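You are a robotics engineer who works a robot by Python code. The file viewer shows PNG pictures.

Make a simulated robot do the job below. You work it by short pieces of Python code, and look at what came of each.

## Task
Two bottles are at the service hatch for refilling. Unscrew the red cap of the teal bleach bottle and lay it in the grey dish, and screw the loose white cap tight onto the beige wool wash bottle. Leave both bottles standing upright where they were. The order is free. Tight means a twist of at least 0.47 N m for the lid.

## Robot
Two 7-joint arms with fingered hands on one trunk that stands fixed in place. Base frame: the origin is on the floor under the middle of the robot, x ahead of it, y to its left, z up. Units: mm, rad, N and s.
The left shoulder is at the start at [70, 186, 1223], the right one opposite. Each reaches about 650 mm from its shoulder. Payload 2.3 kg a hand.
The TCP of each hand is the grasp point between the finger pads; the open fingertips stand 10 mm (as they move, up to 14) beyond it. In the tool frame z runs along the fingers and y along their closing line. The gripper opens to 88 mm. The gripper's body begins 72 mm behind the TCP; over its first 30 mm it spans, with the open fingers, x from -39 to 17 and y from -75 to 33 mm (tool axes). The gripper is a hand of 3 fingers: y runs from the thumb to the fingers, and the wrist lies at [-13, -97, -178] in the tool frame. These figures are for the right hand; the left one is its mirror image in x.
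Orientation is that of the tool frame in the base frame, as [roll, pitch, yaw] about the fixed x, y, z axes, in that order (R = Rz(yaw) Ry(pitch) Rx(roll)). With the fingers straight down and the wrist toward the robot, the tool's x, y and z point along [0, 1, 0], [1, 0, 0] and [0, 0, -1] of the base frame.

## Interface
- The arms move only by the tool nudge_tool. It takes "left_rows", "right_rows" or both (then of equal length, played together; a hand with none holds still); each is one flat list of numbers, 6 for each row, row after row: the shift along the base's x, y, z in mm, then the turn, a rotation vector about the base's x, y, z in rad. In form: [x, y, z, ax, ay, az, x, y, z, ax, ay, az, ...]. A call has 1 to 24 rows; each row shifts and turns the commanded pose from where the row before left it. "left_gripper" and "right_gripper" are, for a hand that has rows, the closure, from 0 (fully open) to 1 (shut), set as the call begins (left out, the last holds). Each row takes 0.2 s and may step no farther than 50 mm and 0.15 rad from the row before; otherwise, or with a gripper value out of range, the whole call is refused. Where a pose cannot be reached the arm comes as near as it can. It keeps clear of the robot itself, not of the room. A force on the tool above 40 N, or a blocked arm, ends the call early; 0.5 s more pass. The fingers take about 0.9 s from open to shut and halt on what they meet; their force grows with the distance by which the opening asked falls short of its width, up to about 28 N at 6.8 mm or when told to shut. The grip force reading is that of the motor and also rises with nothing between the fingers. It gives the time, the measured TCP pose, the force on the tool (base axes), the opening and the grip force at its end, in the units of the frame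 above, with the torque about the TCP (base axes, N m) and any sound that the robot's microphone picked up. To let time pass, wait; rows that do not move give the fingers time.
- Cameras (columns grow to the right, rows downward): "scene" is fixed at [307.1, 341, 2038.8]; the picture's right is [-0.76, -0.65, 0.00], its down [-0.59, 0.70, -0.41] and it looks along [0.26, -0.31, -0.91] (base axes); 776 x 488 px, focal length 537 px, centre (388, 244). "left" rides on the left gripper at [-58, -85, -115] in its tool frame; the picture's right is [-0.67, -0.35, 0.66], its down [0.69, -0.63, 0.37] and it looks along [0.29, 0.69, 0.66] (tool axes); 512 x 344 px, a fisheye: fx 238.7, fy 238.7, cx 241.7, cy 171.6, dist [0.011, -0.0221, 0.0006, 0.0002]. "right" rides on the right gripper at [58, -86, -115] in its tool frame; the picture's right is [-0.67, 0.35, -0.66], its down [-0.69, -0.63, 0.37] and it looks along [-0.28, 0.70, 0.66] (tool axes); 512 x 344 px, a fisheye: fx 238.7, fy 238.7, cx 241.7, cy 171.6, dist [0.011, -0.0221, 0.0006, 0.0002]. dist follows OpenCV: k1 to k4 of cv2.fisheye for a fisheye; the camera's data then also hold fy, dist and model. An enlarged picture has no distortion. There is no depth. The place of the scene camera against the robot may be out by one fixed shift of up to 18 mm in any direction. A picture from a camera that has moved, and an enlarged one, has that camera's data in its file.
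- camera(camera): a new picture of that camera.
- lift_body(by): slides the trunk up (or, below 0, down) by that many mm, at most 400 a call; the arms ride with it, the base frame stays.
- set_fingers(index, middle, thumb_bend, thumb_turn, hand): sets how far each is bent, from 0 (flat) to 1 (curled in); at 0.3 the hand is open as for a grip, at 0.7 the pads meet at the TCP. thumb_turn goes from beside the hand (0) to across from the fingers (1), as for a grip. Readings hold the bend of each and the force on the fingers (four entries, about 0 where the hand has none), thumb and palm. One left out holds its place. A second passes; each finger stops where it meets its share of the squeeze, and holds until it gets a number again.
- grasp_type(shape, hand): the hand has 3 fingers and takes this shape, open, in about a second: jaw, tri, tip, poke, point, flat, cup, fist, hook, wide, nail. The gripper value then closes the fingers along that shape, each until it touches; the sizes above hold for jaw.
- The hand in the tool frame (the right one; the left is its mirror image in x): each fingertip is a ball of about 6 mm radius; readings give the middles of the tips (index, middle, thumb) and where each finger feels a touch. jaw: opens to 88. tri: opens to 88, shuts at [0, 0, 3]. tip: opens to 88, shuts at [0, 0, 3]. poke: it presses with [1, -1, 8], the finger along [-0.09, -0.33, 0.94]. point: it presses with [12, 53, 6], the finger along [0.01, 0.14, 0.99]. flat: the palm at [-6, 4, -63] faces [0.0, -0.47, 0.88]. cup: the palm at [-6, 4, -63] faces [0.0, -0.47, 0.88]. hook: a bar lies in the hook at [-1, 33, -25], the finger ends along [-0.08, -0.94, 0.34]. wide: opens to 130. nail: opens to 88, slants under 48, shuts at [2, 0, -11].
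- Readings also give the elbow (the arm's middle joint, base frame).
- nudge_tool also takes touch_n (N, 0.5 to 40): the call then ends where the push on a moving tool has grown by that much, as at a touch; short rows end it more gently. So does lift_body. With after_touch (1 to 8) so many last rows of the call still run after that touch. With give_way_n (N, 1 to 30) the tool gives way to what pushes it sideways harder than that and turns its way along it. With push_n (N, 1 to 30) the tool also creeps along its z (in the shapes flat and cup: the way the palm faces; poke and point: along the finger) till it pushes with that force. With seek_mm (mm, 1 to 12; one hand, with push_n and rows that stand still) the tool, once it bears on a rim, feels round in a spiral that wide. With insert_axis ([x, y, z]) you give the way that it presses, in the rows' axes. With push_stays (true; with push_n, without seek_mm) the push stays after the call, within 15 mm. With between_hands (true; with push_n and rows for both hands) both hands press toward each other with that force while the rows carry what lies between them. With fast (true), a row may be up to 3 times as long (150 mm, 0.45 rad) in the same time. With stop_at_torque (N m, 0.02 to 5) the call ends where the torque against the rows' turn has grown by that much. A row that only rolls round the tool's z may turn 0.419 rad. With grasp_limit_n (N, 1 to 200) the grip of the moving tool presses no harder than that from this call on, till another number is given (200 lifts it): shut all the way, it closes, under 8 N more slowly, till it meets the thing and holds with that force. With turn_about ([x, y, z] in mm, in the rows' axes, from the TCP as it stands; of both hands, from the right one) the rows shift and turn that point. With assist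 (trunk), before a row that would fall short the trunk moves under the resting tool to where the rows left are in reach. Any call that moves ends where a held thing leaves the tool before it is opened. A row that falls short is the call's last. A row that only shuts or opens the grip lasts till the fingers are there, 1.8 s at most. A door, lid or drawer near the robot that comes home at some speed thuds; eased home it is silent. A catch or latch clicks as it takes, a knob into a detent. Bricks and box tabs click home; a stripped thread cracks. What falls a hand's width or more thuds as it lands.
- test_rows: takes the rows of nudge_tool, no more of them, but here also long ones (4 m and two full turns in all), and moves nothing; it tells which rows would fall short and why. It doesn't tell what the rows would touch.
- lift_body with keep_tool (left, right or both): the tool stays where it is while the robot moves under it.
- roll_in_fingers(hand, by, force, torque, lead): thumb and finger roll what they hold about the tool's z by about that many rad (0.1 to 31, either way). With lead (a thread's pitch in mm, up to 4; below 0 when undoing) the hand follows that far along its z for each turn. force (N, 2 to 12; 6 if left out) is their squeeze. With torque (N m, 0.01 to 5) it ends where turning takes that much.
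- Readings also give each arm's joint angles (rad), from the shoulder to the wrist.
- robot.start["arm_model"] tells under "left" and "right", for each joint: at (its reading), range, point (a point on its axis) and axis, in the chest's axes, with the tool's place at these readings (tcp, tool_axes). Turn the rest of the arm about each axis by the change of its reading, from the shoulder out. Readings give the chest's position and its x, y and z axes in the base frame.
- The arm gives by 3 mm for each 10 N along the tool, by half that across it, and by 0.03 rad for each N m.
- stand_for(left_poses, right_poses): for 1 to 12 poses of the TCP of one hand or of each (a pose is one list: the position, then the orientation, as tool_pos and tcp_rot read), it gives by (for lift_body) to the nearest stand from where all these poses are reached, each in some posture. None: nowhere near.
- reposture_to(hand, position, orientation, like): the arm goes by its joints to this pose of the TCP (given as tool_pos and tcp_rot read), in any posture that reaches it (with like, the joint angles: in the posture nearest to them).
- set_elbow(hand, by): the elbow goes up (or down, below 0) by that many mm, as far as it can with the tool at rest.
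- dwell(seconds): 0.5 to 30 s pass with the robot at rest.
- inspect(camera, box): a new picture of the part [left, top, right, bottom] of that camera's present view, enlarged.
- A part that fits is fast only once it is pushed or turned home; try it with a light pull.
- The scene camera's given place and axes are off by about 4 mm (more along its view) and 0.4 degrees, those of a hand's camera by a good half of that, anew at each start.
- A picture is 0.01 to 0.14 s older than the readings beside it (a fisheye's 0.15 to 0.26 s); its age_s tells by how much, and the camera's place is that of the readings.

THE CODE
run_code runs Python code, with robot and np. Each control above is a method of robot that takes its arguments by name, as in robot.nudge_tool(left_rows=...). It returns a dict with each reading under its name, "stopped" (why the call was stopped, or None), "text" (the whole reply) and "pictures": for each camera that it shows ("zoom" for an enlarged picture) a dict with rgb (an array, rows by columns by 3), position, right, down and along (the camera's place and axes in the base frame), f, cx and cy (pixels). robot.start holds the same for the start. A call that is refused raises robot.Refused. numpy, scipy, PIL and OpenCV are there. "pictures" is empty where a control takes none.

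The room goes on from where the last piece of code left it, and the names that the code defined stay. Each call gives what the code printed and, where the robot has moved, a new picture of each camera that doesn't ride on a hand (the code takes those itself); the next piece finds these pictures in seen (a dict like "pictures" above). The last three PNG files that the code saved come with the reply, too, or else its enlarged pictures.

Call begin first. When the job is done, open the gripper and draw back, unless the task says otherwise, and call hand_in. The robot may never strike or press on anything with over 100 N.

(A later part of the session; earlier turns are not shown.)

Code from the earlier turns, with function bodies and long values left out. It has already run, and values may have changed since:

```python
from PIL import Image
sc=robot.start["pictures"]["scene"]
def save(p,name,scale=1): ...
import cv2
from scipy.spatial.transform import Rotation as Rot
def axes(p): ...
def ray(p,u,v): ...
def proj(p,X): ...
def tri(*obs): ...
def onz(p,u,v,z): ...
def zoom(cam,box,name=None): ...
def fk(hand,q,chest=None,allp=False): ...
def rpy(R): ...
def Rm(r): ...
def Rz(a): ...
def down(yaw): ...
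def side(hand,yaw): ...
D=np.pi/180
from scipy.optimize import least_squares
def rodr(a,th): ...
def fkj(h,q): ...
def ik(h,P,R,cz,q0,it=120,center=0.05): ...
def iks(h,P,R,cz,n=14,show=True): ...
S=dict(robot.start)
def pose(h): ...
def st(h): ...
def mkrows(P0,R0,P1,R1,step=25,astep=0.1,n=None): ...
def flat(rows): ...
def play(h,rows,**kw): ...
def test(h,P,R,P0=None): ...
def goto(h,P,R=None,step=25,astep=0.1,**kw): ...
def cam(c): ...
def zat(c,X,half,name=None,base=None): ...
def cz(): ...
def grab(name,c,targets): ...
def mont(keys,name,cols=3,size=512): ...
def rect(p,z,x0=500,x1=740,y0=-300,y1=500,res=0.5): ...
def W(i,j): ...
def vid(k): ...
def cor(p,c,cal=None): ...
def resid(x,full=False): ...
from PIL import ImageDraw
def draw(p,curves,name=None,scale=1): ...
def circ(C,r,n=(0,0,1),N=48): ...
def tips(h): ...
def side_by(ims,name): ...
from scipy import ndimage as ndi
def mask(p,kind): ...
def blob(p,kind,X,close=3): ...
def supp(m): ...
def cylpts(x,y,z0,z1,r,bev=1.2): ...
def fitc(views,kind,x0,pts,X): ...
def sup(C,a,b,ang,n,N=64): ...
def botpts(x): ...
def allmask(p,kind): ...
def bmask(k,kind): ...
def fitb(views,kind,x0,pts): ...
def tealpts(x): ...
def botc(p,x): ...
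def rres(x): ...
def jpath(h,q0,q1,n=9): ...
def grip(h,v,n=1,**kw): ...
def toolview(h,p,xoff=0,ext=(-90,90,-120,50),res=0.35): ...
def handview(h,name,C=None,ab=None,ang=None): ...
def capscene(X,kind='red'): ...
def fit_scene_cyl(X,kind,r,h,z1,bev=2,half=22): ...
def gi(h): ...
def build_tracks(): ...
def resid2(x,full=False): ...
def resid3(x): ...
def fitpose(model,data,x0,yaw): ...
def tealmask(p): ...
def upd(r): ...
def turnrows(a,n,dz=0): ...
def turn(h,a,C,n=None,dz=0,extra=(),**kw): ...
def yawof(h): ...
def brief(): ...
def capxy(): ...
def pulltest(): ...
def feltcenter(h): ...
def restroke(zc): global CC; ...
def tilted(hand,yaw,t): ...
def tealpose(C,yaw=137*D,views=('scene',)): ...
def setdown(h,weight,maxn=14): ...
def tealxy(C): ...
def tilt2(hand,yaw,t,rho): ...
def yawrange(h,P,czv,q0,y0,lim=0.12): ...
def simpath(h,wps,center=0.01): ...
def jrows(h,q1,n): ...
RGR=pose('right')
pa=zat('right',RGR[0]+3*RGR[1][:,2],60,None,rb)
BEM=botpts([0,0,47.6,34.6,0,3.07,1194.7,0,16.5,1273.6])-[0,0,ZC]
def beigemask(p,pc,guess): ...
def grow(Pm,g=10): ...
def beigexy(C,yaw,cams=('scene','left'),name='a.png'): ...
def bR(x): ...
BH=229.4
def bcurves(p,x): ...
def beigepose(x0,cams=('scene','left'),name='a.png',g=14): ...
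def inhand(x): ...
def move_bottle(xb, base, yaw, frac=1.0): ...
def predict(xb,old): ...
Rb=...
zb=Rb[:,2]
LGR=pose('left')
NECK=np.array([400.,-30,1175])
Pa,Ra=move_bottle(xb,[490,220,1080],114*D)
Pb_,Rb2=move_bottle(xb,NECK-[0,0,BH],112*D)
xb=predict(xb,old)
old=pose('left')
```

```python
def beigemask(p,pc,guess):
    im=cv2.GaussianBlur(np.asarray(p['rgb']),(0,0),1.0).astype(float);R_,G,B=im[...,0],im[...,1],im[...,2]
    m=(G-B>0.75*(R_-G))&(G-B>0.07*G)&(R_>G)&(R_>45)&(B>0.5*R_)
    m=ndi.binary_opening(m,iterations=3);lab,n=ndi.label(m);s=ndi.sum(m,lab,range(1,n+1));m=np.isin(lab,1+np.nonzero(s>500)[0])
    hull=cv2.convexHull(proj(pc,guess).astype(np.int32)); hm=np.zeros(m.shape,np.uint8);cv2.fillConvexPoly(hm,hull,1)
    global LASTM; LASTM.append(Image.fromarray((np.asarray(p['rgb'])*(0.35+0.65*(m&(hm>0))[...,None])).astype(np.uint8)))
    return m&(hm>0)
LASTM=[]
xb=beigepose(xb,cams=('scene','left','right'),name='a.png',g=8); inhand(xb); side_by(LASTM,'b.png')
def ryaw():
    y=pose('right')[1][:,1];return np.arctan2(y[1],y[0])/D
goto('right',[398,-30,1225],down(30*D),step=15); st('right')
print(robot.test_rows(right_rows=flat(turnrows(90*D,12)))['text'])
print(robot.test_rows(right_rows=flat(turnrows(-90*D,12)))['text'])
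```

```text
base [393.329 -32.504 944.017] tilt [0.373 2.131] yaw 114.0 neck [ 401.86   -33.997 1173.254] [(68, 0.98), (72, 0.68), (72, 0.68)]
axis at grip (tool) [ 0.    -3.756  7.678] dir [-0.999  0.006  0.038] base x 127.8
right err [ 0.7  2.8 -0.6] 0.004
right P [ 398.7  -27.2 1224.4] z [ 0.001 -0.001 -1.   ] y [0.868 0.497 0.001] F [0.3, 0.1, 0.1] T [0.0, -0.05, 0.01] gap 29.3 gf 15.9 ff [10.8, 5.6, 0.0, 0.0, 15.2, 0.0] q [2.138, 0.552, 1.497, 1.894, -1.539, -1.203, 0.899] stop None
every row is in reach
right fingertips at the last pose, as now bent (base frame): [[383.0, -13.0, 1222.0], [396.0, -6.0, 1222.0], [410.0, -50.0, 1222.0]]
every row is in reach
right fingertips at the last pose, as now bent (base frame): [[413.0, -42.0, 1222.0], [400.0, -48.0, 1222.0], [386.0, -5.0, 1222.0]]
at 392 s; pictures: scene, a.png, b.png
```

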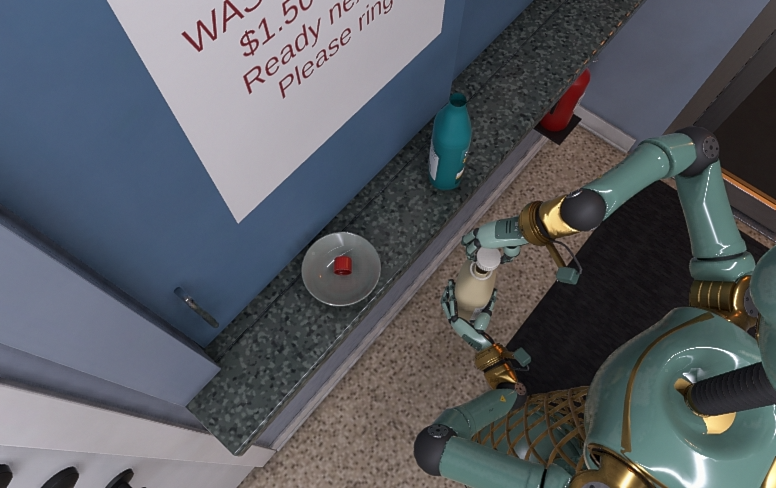

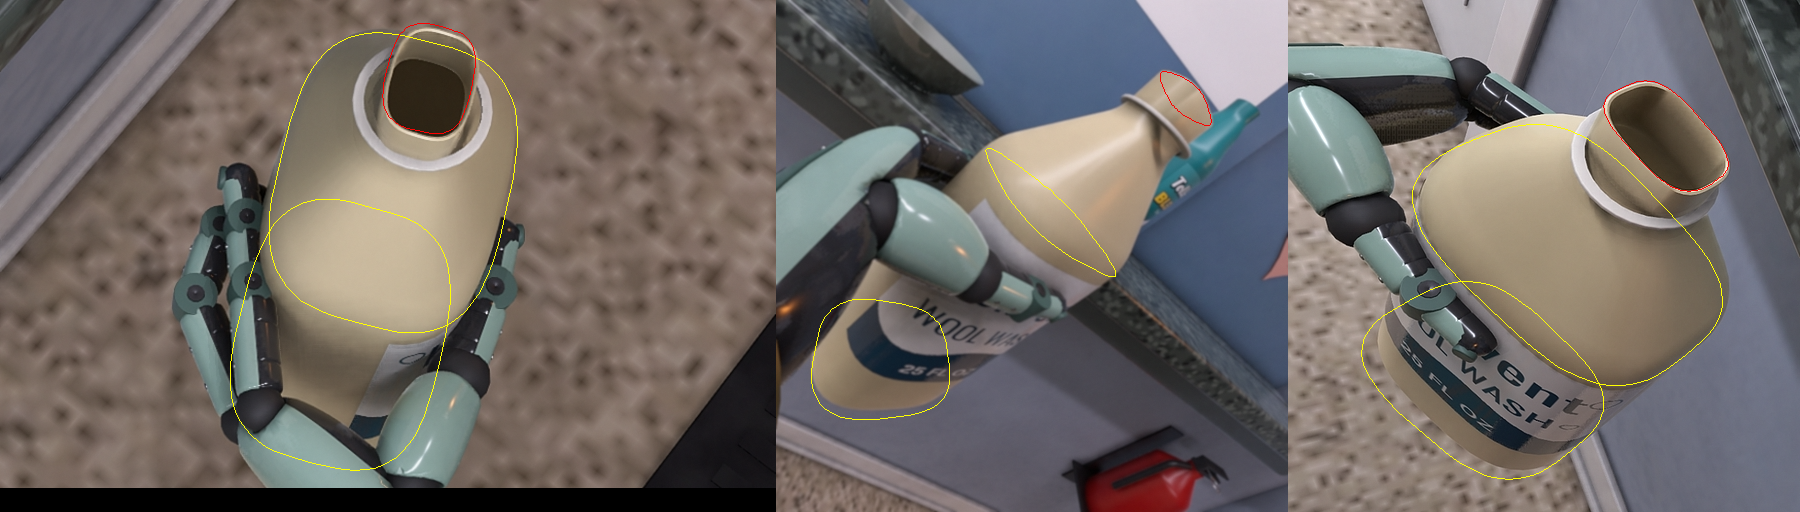

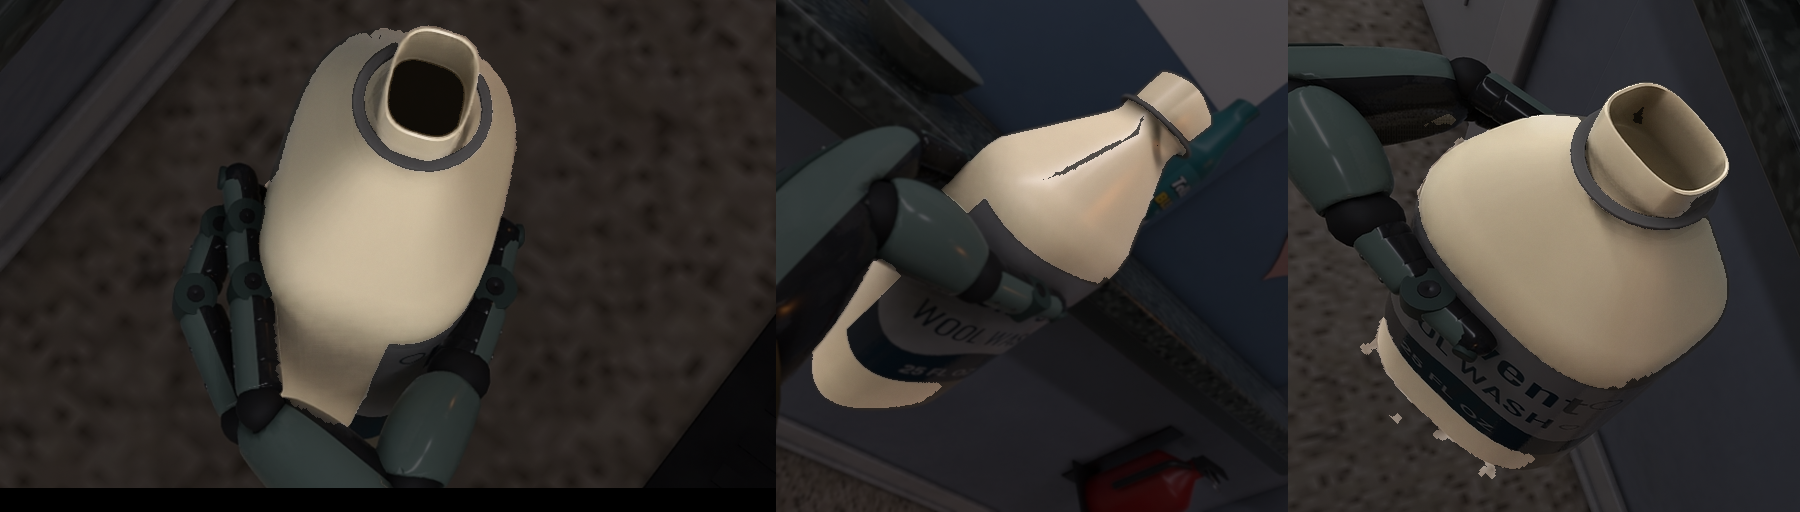

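```python
def edgefit(views,ptsfun,x0,xs,prior=None,rng_px=(8,5,3),name=None):
    # model-based fit to image edges along the convex outline
    x=np.array(x0,float)
    for rp in rng_px:
        data=[]
        for p,use in views:
            Pm=ptsfun(x);uv=proj(p,Pm);h=cv2.convexHull(uv.astype(np.float32),returnPoints=False)[:,0]
            lab=cv2.cvtColor(cv2.GaussianBlur(np.asarray(p['rgb']),(0,0),0.9),cv2.COLOR_RGB2LAB).astype(np.float32)*np.array([1,2,2.5],np.float32)
            cen=uv.mean(0);it=[]
            for a,b in zip(h,np.roll(h,-1)):
                L=np.linalg.norm(uv[b]-uv[a]);t=(uv[b]-uv[a])/L;n=np.array([t[1],-t[0]]);n*=np.sign(n@(uv[a]-cen))
                k=max(1,int(L/7))
                for s in (np.arange(k)+.5)/k:
                    c=uv[a]+(uv[b]-uv[a])*s; o=np.arange(-rp-1,rp+1.01,0.5);q=(c+o[:,None]*n-0.5).astype(np.float32)
                    if q.min()<3 or q[:,0].max()>lab.shape[1]-3 or q[:,1].max()>lab.shape[0]-3: continue
                    pr=cv2.remap(lab,q[None,:,0].copy(),q[None,:,1].copy(),cv2.INTER_LINEAR)[0];g=np.linalg.norm(pr[2:]-pr[:-2],axis=1);j=g.argmax()
                    if g[j]<7 or j in(0,len(g)-1): continue
                    e=c+o[j+1]*n; ins=(e-3*n).astype(int); outs=(e+3*n).astype(int)
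                    if use(np.asarray(p['rgb'])[ins[1],ins[0]].astype(int),np.asarray(p['rgb'])[outs[1],outs[0]].astype(int)): it.append((a,b,s,n,e))
            data.append((p,np.array([i[0] for i in it],int),np.array([i[1] for i in it],int),np.array([i[2] for i in it]),np.array([i[3] for i in it]).reshape(-1,2),np.array([i[4] for i in it]).reshape(-1,2)))
        def res(x,split=False):
            Pm=ptsfun(x);out=[]
            for p,a,b,s,n,e in data:
                uv=proj(p,Pm);c=uv[a]+(uv[b]-uv[a])*s[:,None];d=Pm[a]-p['position'];dist=np.linalg.norm(d,axis=1)
                out.append(((c-e)*n).sum(1)*dist/p['f']*((d@p['along'])/dist)**1.5)
            if split: return out
            return np.concatenate(out+([prior(x)] if prior else []))
        x=least_squares(res,x,loss='soft_l1',f_scale=0.4,x_scale=xs).x
    info=[(len(a),round(float(np.median(np.abs(a))),2) if len(a) else None) for a in res(x,True)]
    if name:
        ims=[]
        for p,a,b,s,n,e in data:
            im=Image.fromarray(np.asarray(p['rgb']));d=ImageDraw.Draw(im);uv=proj(p,ptsfun(x));hl=cv2.convexHull(uv.astype(np.float32))[:,0]
            d.line([tuple(v) for v in np.vstack([hl,hl[:1]])],fill='yellow')
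            for v in e: d.ellipse([v[0]-1,v[1]-1,v[0]+1,v[1]+1],fill='red')
            ims.append(im)
        side_by(ims,name)
    return x,info
isb=lambda c:(c[1]-c[2]>0.6*(c[0]-c[1])) and c[1]-c[2]>0.05*c[1] and c[0]>c[1] and c[0]>45
useb=lambda i,o: isb(i) and not(o[1]>o[0]+4 and o[1]>=o[2]-3 and o[1]>75) and o.max()>45
def viewbox(c,Pm,g=8):
    base=sc if c=='scene' else cam(c); uv=proj(base,grow(Pm,g));H,Wd=base['rgb'].shape[:2]
    return cor(zoom(c,[max(0,uv[:,0].min()),max(0,uv[:,1].min()),min(Wd,uv[:,0].max()),min(H,uv[:,1].max())]),c)
def bpose(x0,cams=('scene','left','right'),name='a.png'):
    f=lambda x:BEM@bR(x).T+x[:3]
    x,info=edgefit([(viewbox(c,f(x0)),useb) for c in cams],f,x0,[1,1,1,.01,.01,.02],rng_px=(12,7,4),name=name)
    print('base',x[:3],'tilt',x[3:5]/D,'yaw',round(x[5]/D,1),'neck',x[:3]+bR(x)[:,2]*BH,info);return x
CAPM=np.vstack([circ([0,0,-8.2],19.9),circ([0,0,7],19.9),circ([0,0,8.2],18.8)])
isw=lambda c: c[0]>60 and abs(c[0]-c[1])<0.12*c[0]+4 and c[0]>=c[1]-2 and abs(c[1]-c[2])<0.1*c[0]+3
usew=lambda i,o: isw(i) and i.sum()>o.sum() and not(o[1]>o[0]+6 and o[1]>=o[2]-3 and o[1]>75)
def cpose(cams=('scene','left','right'),name='b.png',x0=None):
    P,R=pose('right')
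    if x0 is None: x0=np.r_[P+R@[0.8,-2,3.8],0,0]
    f=lambda x:CAPM@Rot.from_rotvec([x[3],x[4],0]).as_matrix().T+x[:3]
    x,info=edgefit([(viewbox(c,f(x0),10),usew) for c in cams],f,x0,[1,1,1,.05,.05],rng_px=(22,10,5),name=name)
    print('cap',x[:3],'tilt',x[3:]/D,'in tool',R.T@(x[:3]-P),info);return x
xb=bpose(predict(np.array([396.85,-30.548,945.653,0.004,0.004,1.99]),old)); inhand(xb)
xc=cpose()
```

```text
base [397.203 -26.983 944.864] tilt [1.27  0.768] yaw 112.8 neck [ 400.279  -32.066 1174.187] [(12, 0.18), (71, 0.32), (46, 0.58)]
axis at grip (tool) [ 0.    -2.768  6.102] dir [-0.999 -0.022  0.041] base x 126.1
cap [ 396.488  -28.173 1223.711] tilt [-1.555  2.694] in tool [ 0.256 -2.403  0.687] [(81, 0.31), (18, 0.23), (65, 0.22)]
at 392 s; pictures: a.png, b.png
```

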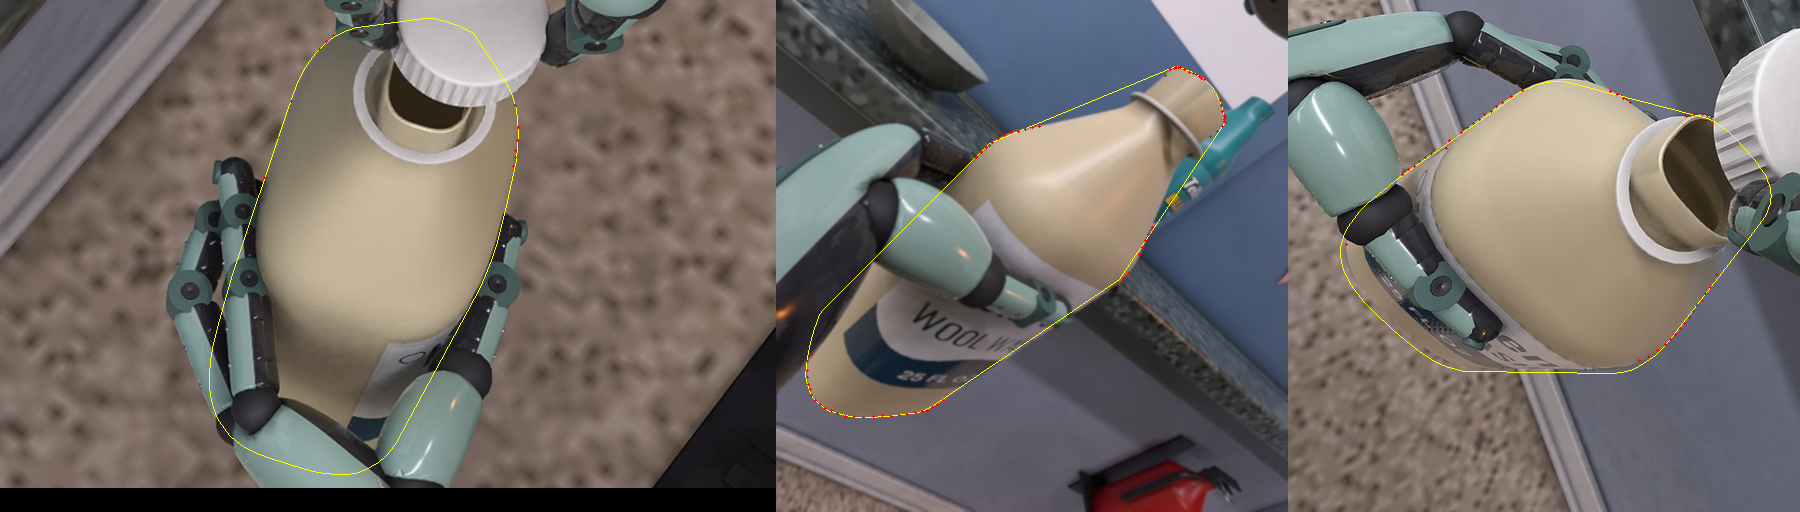

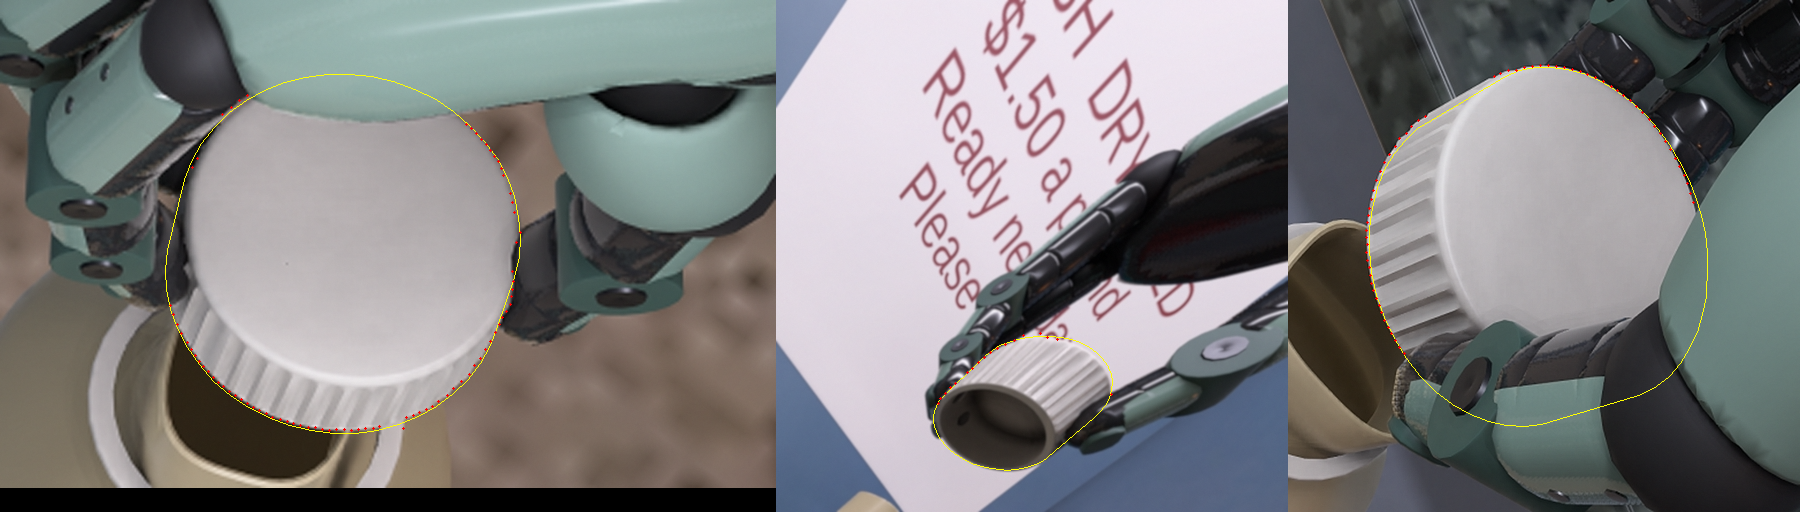

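```python
rb=cam('right'); P,R=pose('right')
pn=zat('right',P+3*R[:,2],60,None,rb)
def intool(p,PR):
    P,R=PR;q=dict(cor(p,'r'));q['position']=R.T@(q['position']-P)
    for k in('right','down','along'): q[k]=R.T@q[k]
    return q
def capfit_tool(q,name=None):
    f=lambda x:(CAPM*[1,1,-1])@Rot.from_rotvec([x[3],x[4],0]).as_matrix().T+x[:3]
    x,info=edgefit([(q,usew)],f,[0.3,-2.4,1.5,0,0],[1,1,1,.05,.05],rng_px=(14,8,4),name=name);print(x[:3],x[3:]/D,info);return x
capfit_tool(intool(pa,RGR),'a.png'); capfit_tool(intool(pn,(P,R)),'b.png')
print(pa['cx'],pa['cy'],pa['f'],pn['cx'],pn['cy'],pn['f'])
A=np.asarray(pa['rgb']).mean(2);B=np.asarray(pn['rgb']).mean(2)
M=np.float32([[pa['f']/pn['f'],0,pa['cx']-pn['cx']*pa['f']/pn['f']],[0,pa['f']/pn['f'],pa['cy']-pn['cy']*pa['f']/pn['f']]]);B=cv2.warpAffine(B,M,(512,512))
Image.fromarray(np.dstack([A,B,B]).astype(np.uint8)).resize((900,900),Image.LANCZOS).save('c.png')
```

```text
[-1.228  1.832  4.635] [-0.575 -1.721] [(51, 0.08)]
[-0.431  1.053  5.463] [-2.364 -1.402] [(49, 0.08)]
317.1 58.3 927.3 308.2 58.6 928.2
at 392 s; pictures: a.png, b.png, c.png
```

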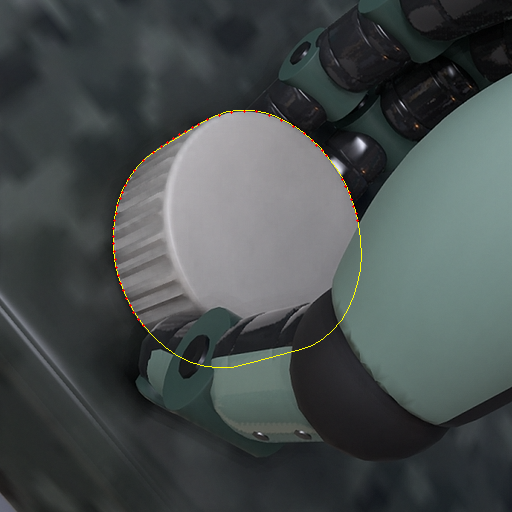

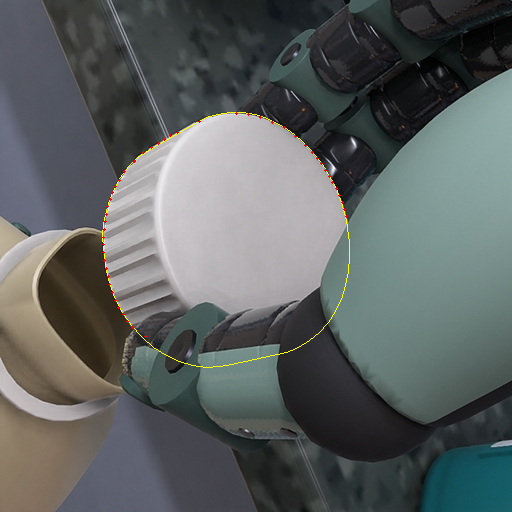

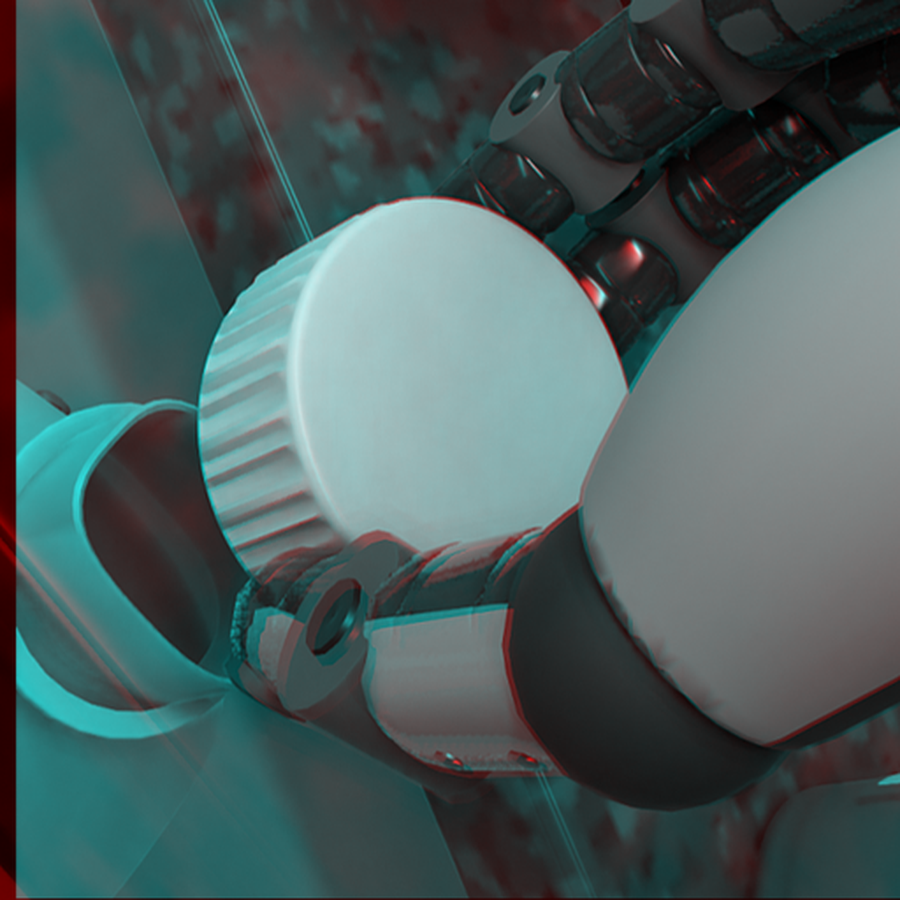

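```python
old=pose('left')
P3,R3=move_bottle(xb,[400,-31,945],xb[5])
goto('left',P3,R3,step=2,astep=0.01); xb=predict(xb,old); old=pose('left')
CT=np.array([0.5,-2.2,3.0])
def capc(): P,R=pose('right');return P+R@CT
rec=[]
for a in (-85,85,90):
    turn('right',a*D,capc(),extra=[[0]*6]); print(round(ryaw(),1),capc(),S['right_joint angles'],S['right_elbow'],S['stopped'],S['left_tool_pos'])
    xc=cpose(cams=('scene','left'),name='b.png' if a==90 else 'a.png'); rec.append((pose('right'),xc))
```

```text
left err [ 1.3 -2.  -1.3] 0.004
-54.9 [ 396.626  -27.319 1222.101] [2.372, -0.063, 1.169, 1.398, -1.222, -1.751, 2.161] [233.0, -153.8, 1426.4] None [398.3, -23.9, 1070.8]
cap [ 397.145  -28.052 1222.717] tilt [-8.474 -1.914] in tool [ 0.499 -1.303  2.382] [(54, 0.1), (22, 0.56)]
30.1 [ 395.848  -28.159 1221.596] [2.262, 0.539, 1.349, 1.897, -1.461, -1.084, 0.888] [231.7, -284.2, 1397.5] None [399.1, -26.7, 1071.2]
cap [ 396.494  -28.743 1222.062] tilt [0.168 4.59 ] in tool [-0.328 -1.933  2.532] [(84, 0.13), (20, 0.35)]
120.1 [ 397.257  -28.952 1221.596] [1.85, 0.272, 1.707, 0.995, -0.824, -1.688, -1.192] [288.0, -225.5, 1337.5] None [399.2, -26.4, 1071.2]
cap [ 396.827  -28.975 1222.694] tilt [9.843 2.04 ] in tool [ 0.887 -2.001  1.904] [(31, 0.21), (14, 0.46)]
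at 406 s; pictures: scene, a.png, b.png
```

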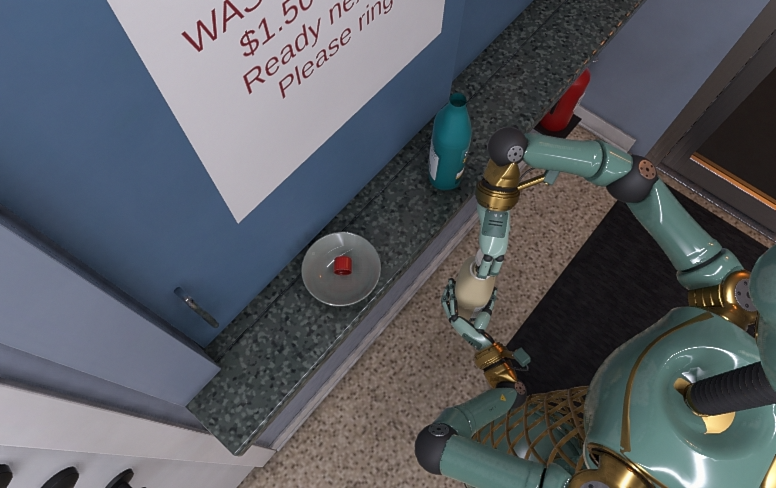

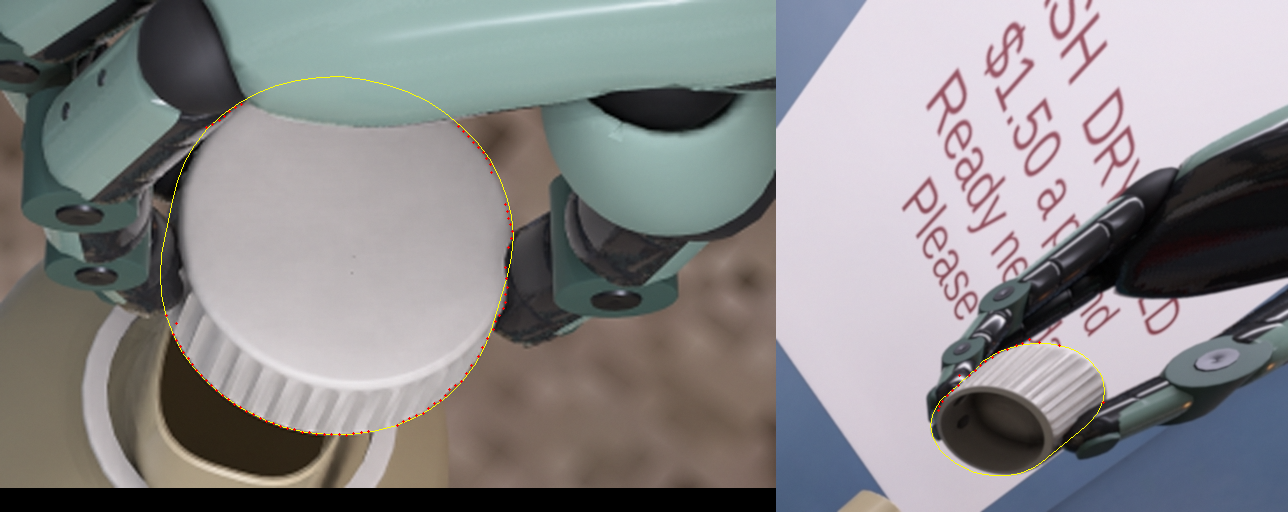

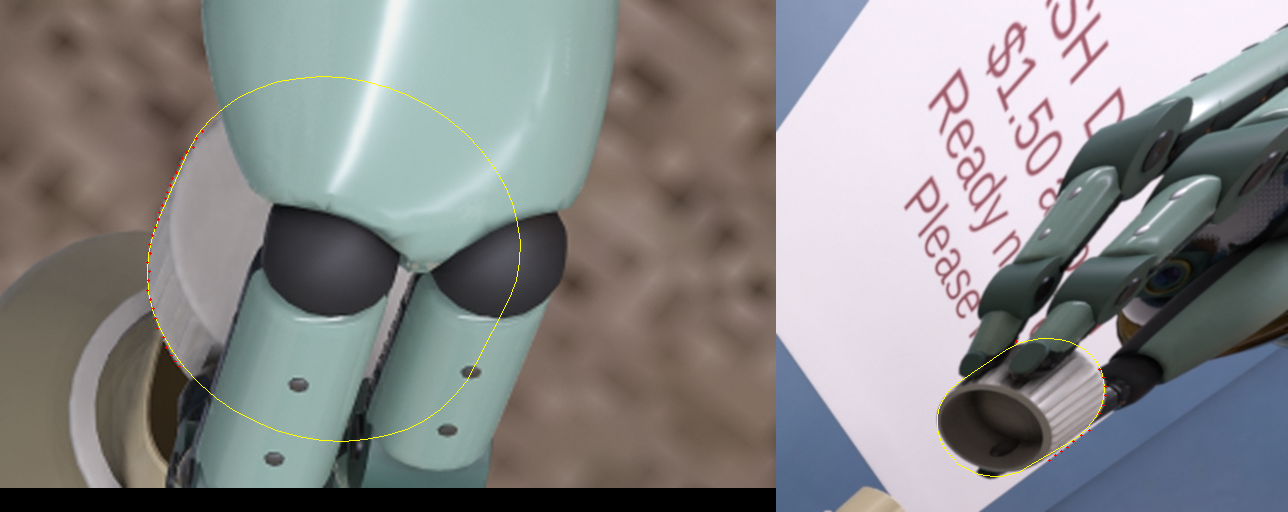

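```python
CT=np.array([0.4,-1.8,2.3])
xb=bpose(xb,cams=('scene','left'),name='c.png'); inhand(xb)
def ringpts(r=20.6,h=1.2): return np.vstack([circ([0,0,-h],r-0.6),circ([0,0,0],r),circ([0,0,h],r-0.6)])
isw2=lambda c: c[0]>55 and (c[1]-c[2])<0.06*c[0]+3 and c[0]>=c[1]-2
usering=lambda i,o: isw2(i) and not(o[1]>o[0]+6 and o[1]>=o[2]-3 and o[1]>75) and not (isw2(o) and o.sum()>i.sum())
def ringfit(xb,cams=('scene','left'),name='a.png',r=None):
    R=bR(xb);c0=xb[:3]+R[:,2]*(BH-19)
    f=lambda x:ringpts(x[3])@R.T+x[:3]
    x,info=edgefit([(viewbox(c,f(np.r_[c0,20.6]),10),usering) for c in cams],f,np.r_[c0,r or 20.6],[1,1,1,1],rng_px=(20,9,5),name=name,prior=(lambda x:[(x[3]-r)*30]) if r else None)
    print('ring',x,'model ring',c0,info);return x
xr=ringfit(xb)
P,R=pose('right');pn=zat('right',P+3*R[:,2],60); capfit_tool(intool(pn,(P,R)),'b.png');
```

```text
base [399.035 -33.792 945.298] tilt [-0.204  0.592] yaw 111.6 neck [ 401.403  -32.977 1174.684] [(20, 0.28), (89, 0.22)]
axis at grip (tool) [ 0.    -2.333  6.648] dir [-0.999 -0.014  0.046] base x 126.1
ring [ 400.472  -32.193 1156.637   20.143] model ring [ 401.207  -33.045 1155.685] [(77, 0.09), (59, 0.07)]
[ 3.275 -8.512 -7.925] [0.712 6.005] [(24, 0.07)]
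at 406 s; pictures: c.png, a.png, b.png
```

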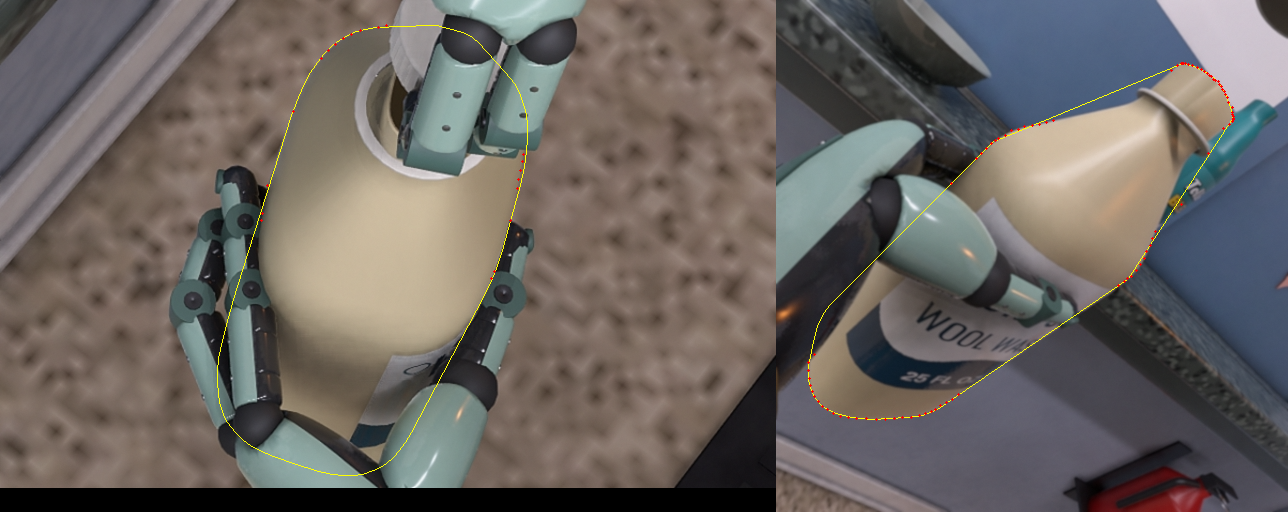

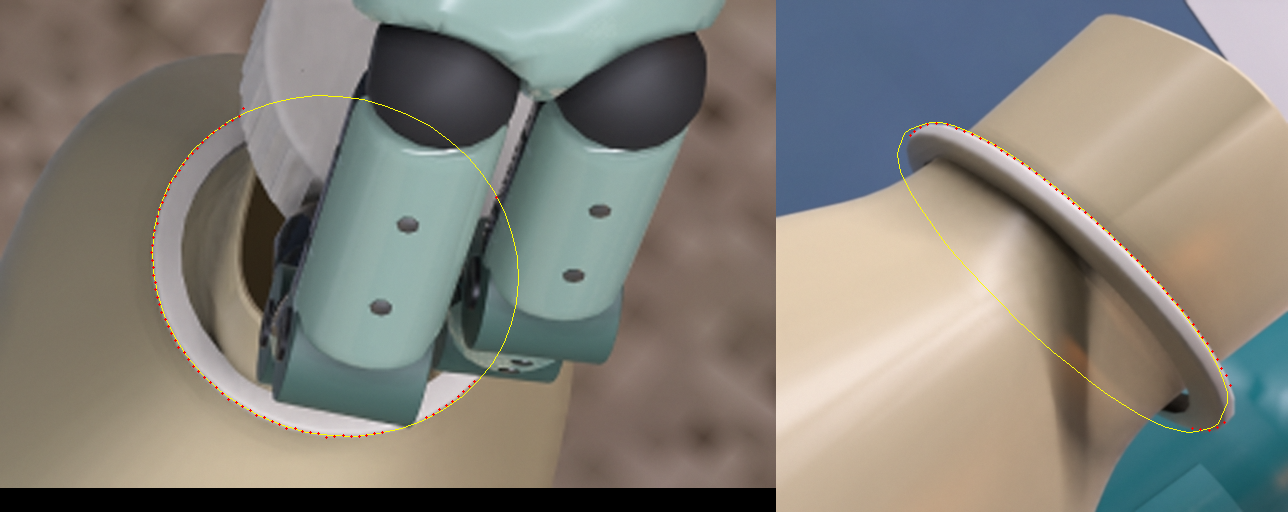

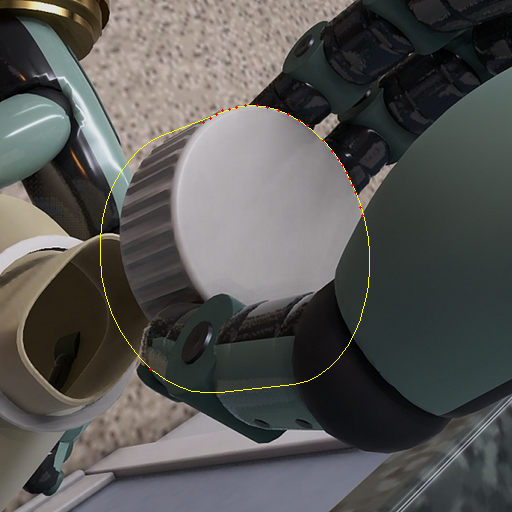

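```python
NK=np.array([400.6,-31.9,1175.])
def center_cap(z,tol=0.7,it=4):
    for i in range(it):
        e=np.r_[NK[:2],z]-capc(); R=pose('right')[1]; w=np.cross(R[:,2],[0,0,-1.])
        if np.linalg.norm(e[:2])<tol and abs(e[2])<1.5 and np.linalg.norm(w)<0.008: break
        n=max(1,int(np.ceil(np.linalg.norm(e)/6)))
        play('right',[list(np.r_[e/n*(1 if i==0 else 0.7),w/n*0.7])]*n+[[0]*6])
    print('cap centre',capc(),pose('right')[1][:,2])
center_cap(1190)
def look(name='a.png'):
    P,R=pose('right');c=capc();ims=[]
    for cm in('left','right','scene'):
        p=viewbox(cm,np.vstack([circ(c+[0,0,8],20),circ(np.r_[NK[:2],1155],21)]),8)
        ims.append(draw(p,[(p,circ(c+[0,0,-8.2],19.9),'red'),(p,circ(xr[:3],20.1),'yellow')]))
    side_by(ims,name)
look()
q=intool(zat('right',pose('right')[0]+3*pose('right')[1][:,2],60),pose('right'))
M=(CAPM*[1,1,-1])@Rot.from_rotvec([-0.575*D,-1.721*D,0]).as_matrix().T+[-1.228,1.832,4.635]
draw(q,[(q,M[:49],'red'),(q,M[98:],'red')],'b.png',1.5);
```

```text
cap centre [ 400.448  -32.372 1188.509] [-0.003 -0.006 -1.   ]
at 408 s; pictures: scene, a.png, b.png
```

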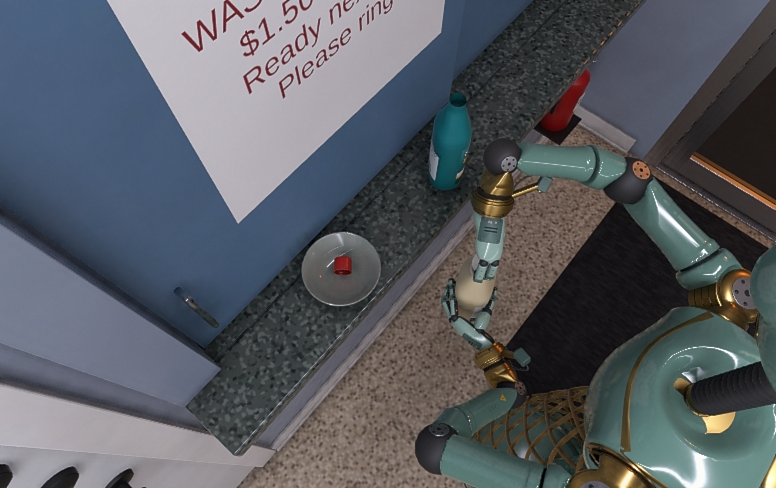

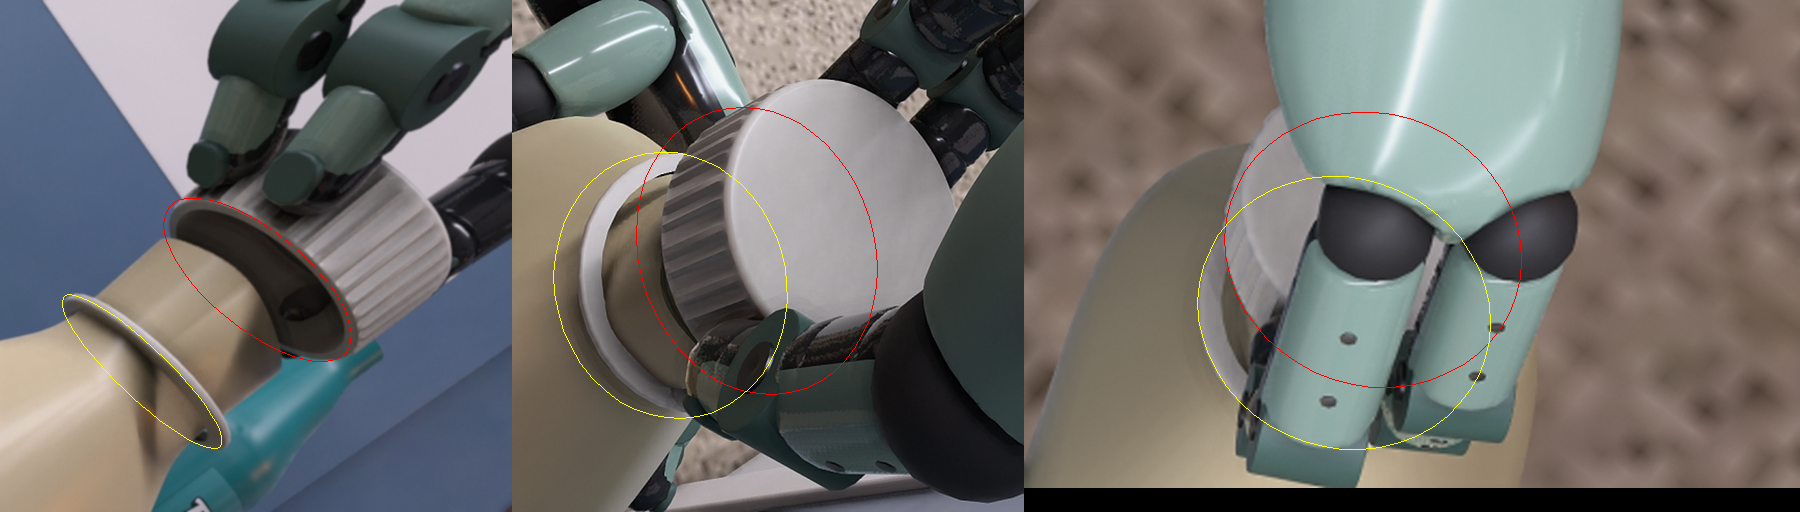

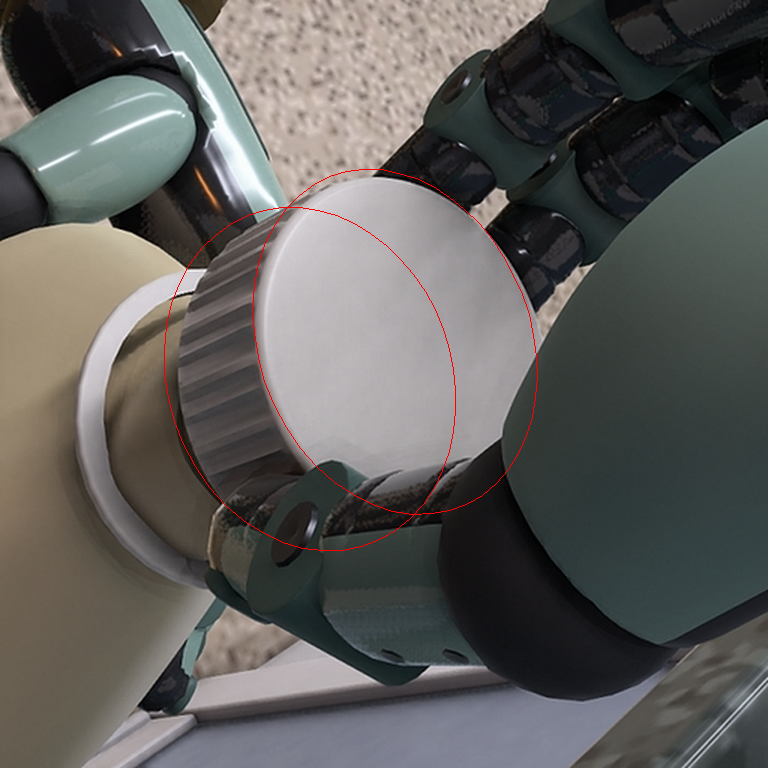

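```python
def rb_(): print(round(ryaw(),1),'cap',capc().round(1),'RF',S.get('right_mean force'),'RT',S['right_ft_torque'],'ff',S['right_finger forces'][:2],S['right_finger forces'][4],'| LF',S.get('left_mean force'),'LT',S['left_ft_torque'],'Lz',S['left_tool_pos'],S['stopped'],[l for l in S['text'].split('\n') if not any(l.startswith(k) for k in('left','right','time','chest','trunk'))])
for i in range(14):
    play('right',[[0,0,-1.5,0,0,0]]+[[0]*6]*3); rb_()
    if S['right_mean force'][2]>2.0: break
look()
```

```text
120.1 cap [ 399.5  -32.2 1187.7] RF [-0.07, 0.06, -0.24] RT [0.0, 0.02, -0.02] ff [11.6, 8.2] 16.7 | LF [-0.22, -0.09, -2.77] LT [0.04, 0.0, 0.0] Lz [399.2, -26.4, 1071.2] None []
120.1 cap [ 399.3  -32.7 1186.9] RF [-0.12, -0.02, -0.27] RT [0.03, 0.01, 0.01] ff [11.5, 8.3] 16.6 | LF [-0.13, 0.21, -2.91] LT [0.0, 0.0, 0.04] Lz [399.2, -26.5, 1071.2] None []
120.1 cap [ 399.7  -32.6 1183.7] RF [-0.27, -0.22, -0.41] RT [-0.02, -0.02, 0.0] ff [11.6, 8.3] 16.5 | LF [0.02, -0.18, -3.02] LT [0.05, -0.02, -0.03] Lz [399.1, -26.5, 1071.2] None []
120.1 cap [ 400.1  -32.7 1183.7] RF [0.32, -0.17, -0.27] RT [0.0, -0.03, 0.03] ff [11.5, 8.3] 16.4 | LF [0.26, -0.06, -2.68] LT [0.05, -0.01, -0.03] Lz [399.1, -26.5, 1071.2] None []
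120.1 cap [ 400.3  -31.2 1181.6] RF [-0.02, -0.07, 0.16] RT [-0.03, -0.02, -0.03] ff [11.7, 7.7] 16.0 | LF [0.26, -0.39, -3.13] LT [0.03, 0.0, 0.0] Lz [399.2, -26.5, 1071.2] None []
120.1 cap [ 399.7  -31.9 1182.8] RF [-0.28, 0.12, 0.56] RT [-0.01, 0.0, -0.01] ff [11.8, 7.9] 15.9 | LF [0.03, -0.13, -2.69] LT [0.06, 0.01, 0.0] Lz [399.1, -26.6, 1071.2] None []
120.1 cap [ 399.3  -32.  1180. ] RF [0.1, 0.26, -0.22] RT [0.0, 0.0, 0.04] ff [12.1, 8.1] 16.2 | LF [-0.17, 0.13, -2.84] LT [0.02, 0.02, 0.0] Lz [399.2, -26.5, 1071.2] None []
120.1 cap [ 400.1  -32.2 1178. ] RF [0.07, 0.28, -0.11] RT [0.02, -0.01, -0.01] ff [12.0, 8.1] 16.2 | LF [0.0, -0.2, -2.6] LT [0.06, 0.02, 0.0] Lz [399.1, -26.6, 1071.2] None []
120.1 cap [ 399.3  -33.  1177.4] RF [0.01, -0.33, -0.3] RT [0.01, 0.0, 0.0] ff [11.9, 7.9] 16.3 | LF [0.04, -0.21, -2.51] LT [0.04, -0.01, 0.03] Lz [399.2, -26.5, 1071.2] None []
120.1 cap [ 400.   -31.6 1175.6] RF [-0.32, -0.14, 0.28] RT [-0.02, -0.01, -0.01] ff [11.9, 8.1] 16.3 | LF [0.06, -0.5, -2.87] LT [0.03, 0.03, -0.03] Lz [399.1, -26.5, 1071.2] None []
120.1 cap [ 399.6  -32.4 1172.7] RF [-0.43, 0.39, -0.51] RT [0.01, 0.06, 0.01] ff [12.0, 8.1] 16.0 | LF [0.63, -0.27, -2.28] LT [-0.05, 0.02, -0.01] Lz [399.3, -26.6, 1071.3] None []
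120.1 cap [ 400.   -33.  1170.8] RF [0.17, 0.51, 1.36] RT [0.02, -0.02, -0.02] ff [11.9, 8.5] 16.1 | LF [0.07, -0.46, -4.25] LT [0.0, -0.06, -0.03] Lz [399.2, -26.7, 1070.8] None []
120.1 cap [ 399.5  -33.5 1170.8] RF [0.75, 0.18, 3.6] RT [0.04, 0.04, 0.0] ff [12.2, 8.2] 16.5 | LF [-0.5, -0.37, -5.9] LT [-0.01, -0.04, -0.02] Lz [399.1, -26.4, 1070.4] None []
at 420 s; pictures: scene, a.png
```

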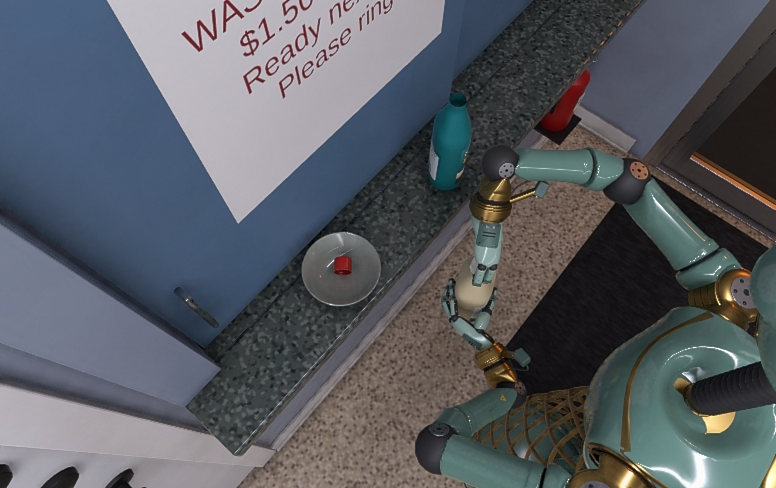

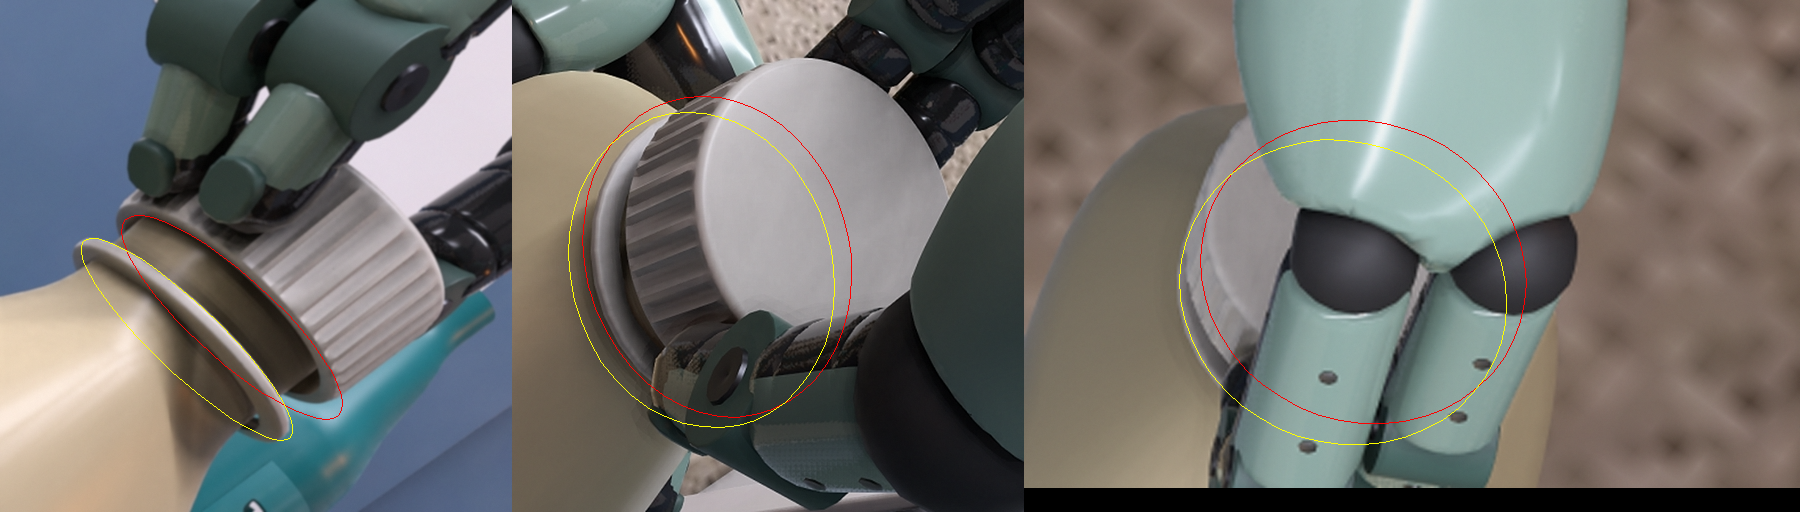

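```python
TOT=0
def screwstep(a,lim=0.3,want=3.5):
    global TOT
    f=(S.get('right_mean force') or S['right_wrist_force'])
    dz=-3.0*a/360+np.clip((f[2]-want)*0.4,-1.2,1.2)
    y0=ryaw()
    n=max(2,int(np.ceil(a/6)));P,R=pose('right');C=capc()
    dx,dy=np.clip(np.array(f[:2])*0.3,-0.6,0.6)
    rows=[[dx/n,dy/n,dz/n,0,0,-a*D/n]]*n+[[0]*6]*3
    upd(robot.nudge_tool(right_rows=flat(rows),turn_about=[float(v) for v in C-P],stop_at_torque=lim))
    TOT+=y0-ryaw(); rb_()
for i in range(5):
    screwstep(34)
    if S['stopped']: break
print(TOT); gi('right'); gi('left'); look()
```

```text
86.0 cap [ 399.2  -33.  1170.3] RF [0.15, -0.26, 3.03] RT [0.05, -0.01, 0.04] ff [10.2, 6.0] 15.5 | LF [0.03, -0.24, -5.63] LT [-0.02, 0.03, -0.01] Lz [399.3, -26.7, 1070.5] None []
51.8 cap [ 400.1  -33.9 1170.5] RF [0.98, 0.42, 2.92] RT [0.08, -0.01, 0.05] ff [10.5, 6.2] 14.8 | LF [-0.76, -0.02, -5.8] LT [0.03, -0.03, -0.03] Lz [399.5, -26.7, 1070.5] None []
18.0 cap [ 399.8  -33.4 1170.1] RF [1.45, 0.32, 2.86] RT [0.06, -0.03, 0.05] ff [10.7, 6.4] 14.9 | LF [-1.25, -0.66, -6.21] LT [0.04, -0.05, -0.05] Lz [398.8, -26.1, 1070.4] None []
-16.2 cap [ 400.3  -34.3 1168.9] RF [0.84, 0.59, 3.01] RT [0.03, -0.01, 0.04] ff [10.8, 5.9] 15.0 | LF [-1.25, -0.25, -5.73] LT [0.11, -0.09, -0.07] Lz [398.8, -24.8, 1071.1] None []
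-50.0 cap [ 398.6  -32.  1169. ] RF [1.0, 0.05, 3.36] RT [-0.06, -0.05, 0.05] ff [11.1, 5.8] 15.2 | LF [-1.1, -0.39, -6.14] LT [0.05, -0.09, -0.06] Lz [399.6, -25.1, 1069.6] None []
170.06659605960508
right gap 28.8 gf 15.7 ff [11.1, 5.8, 0.1, 0.0, 15.2, 0.1] touch [[3.6, 17.8, 4.0], [-7.3, 16.0, 2.7], [-0.8, -20.8, 2.5]] meanF [1.0, 0.05, 3.36] T [-0.06, -0.05, 0.05] None
left gap 75.0 gf 27.5 ff [18.9, 7.4, 0.0, 0.1, 27.3, 0.0] touch [[-5.3, 33.3, -14.9], [9.2, 31.9, 4.9], [0.7, -36.2, 3.2]] meanF [-1.1, -0.39, -6.14] T [0.05, -0.09, -0.06] None
at 430 s; pictures: scene, a.png
```

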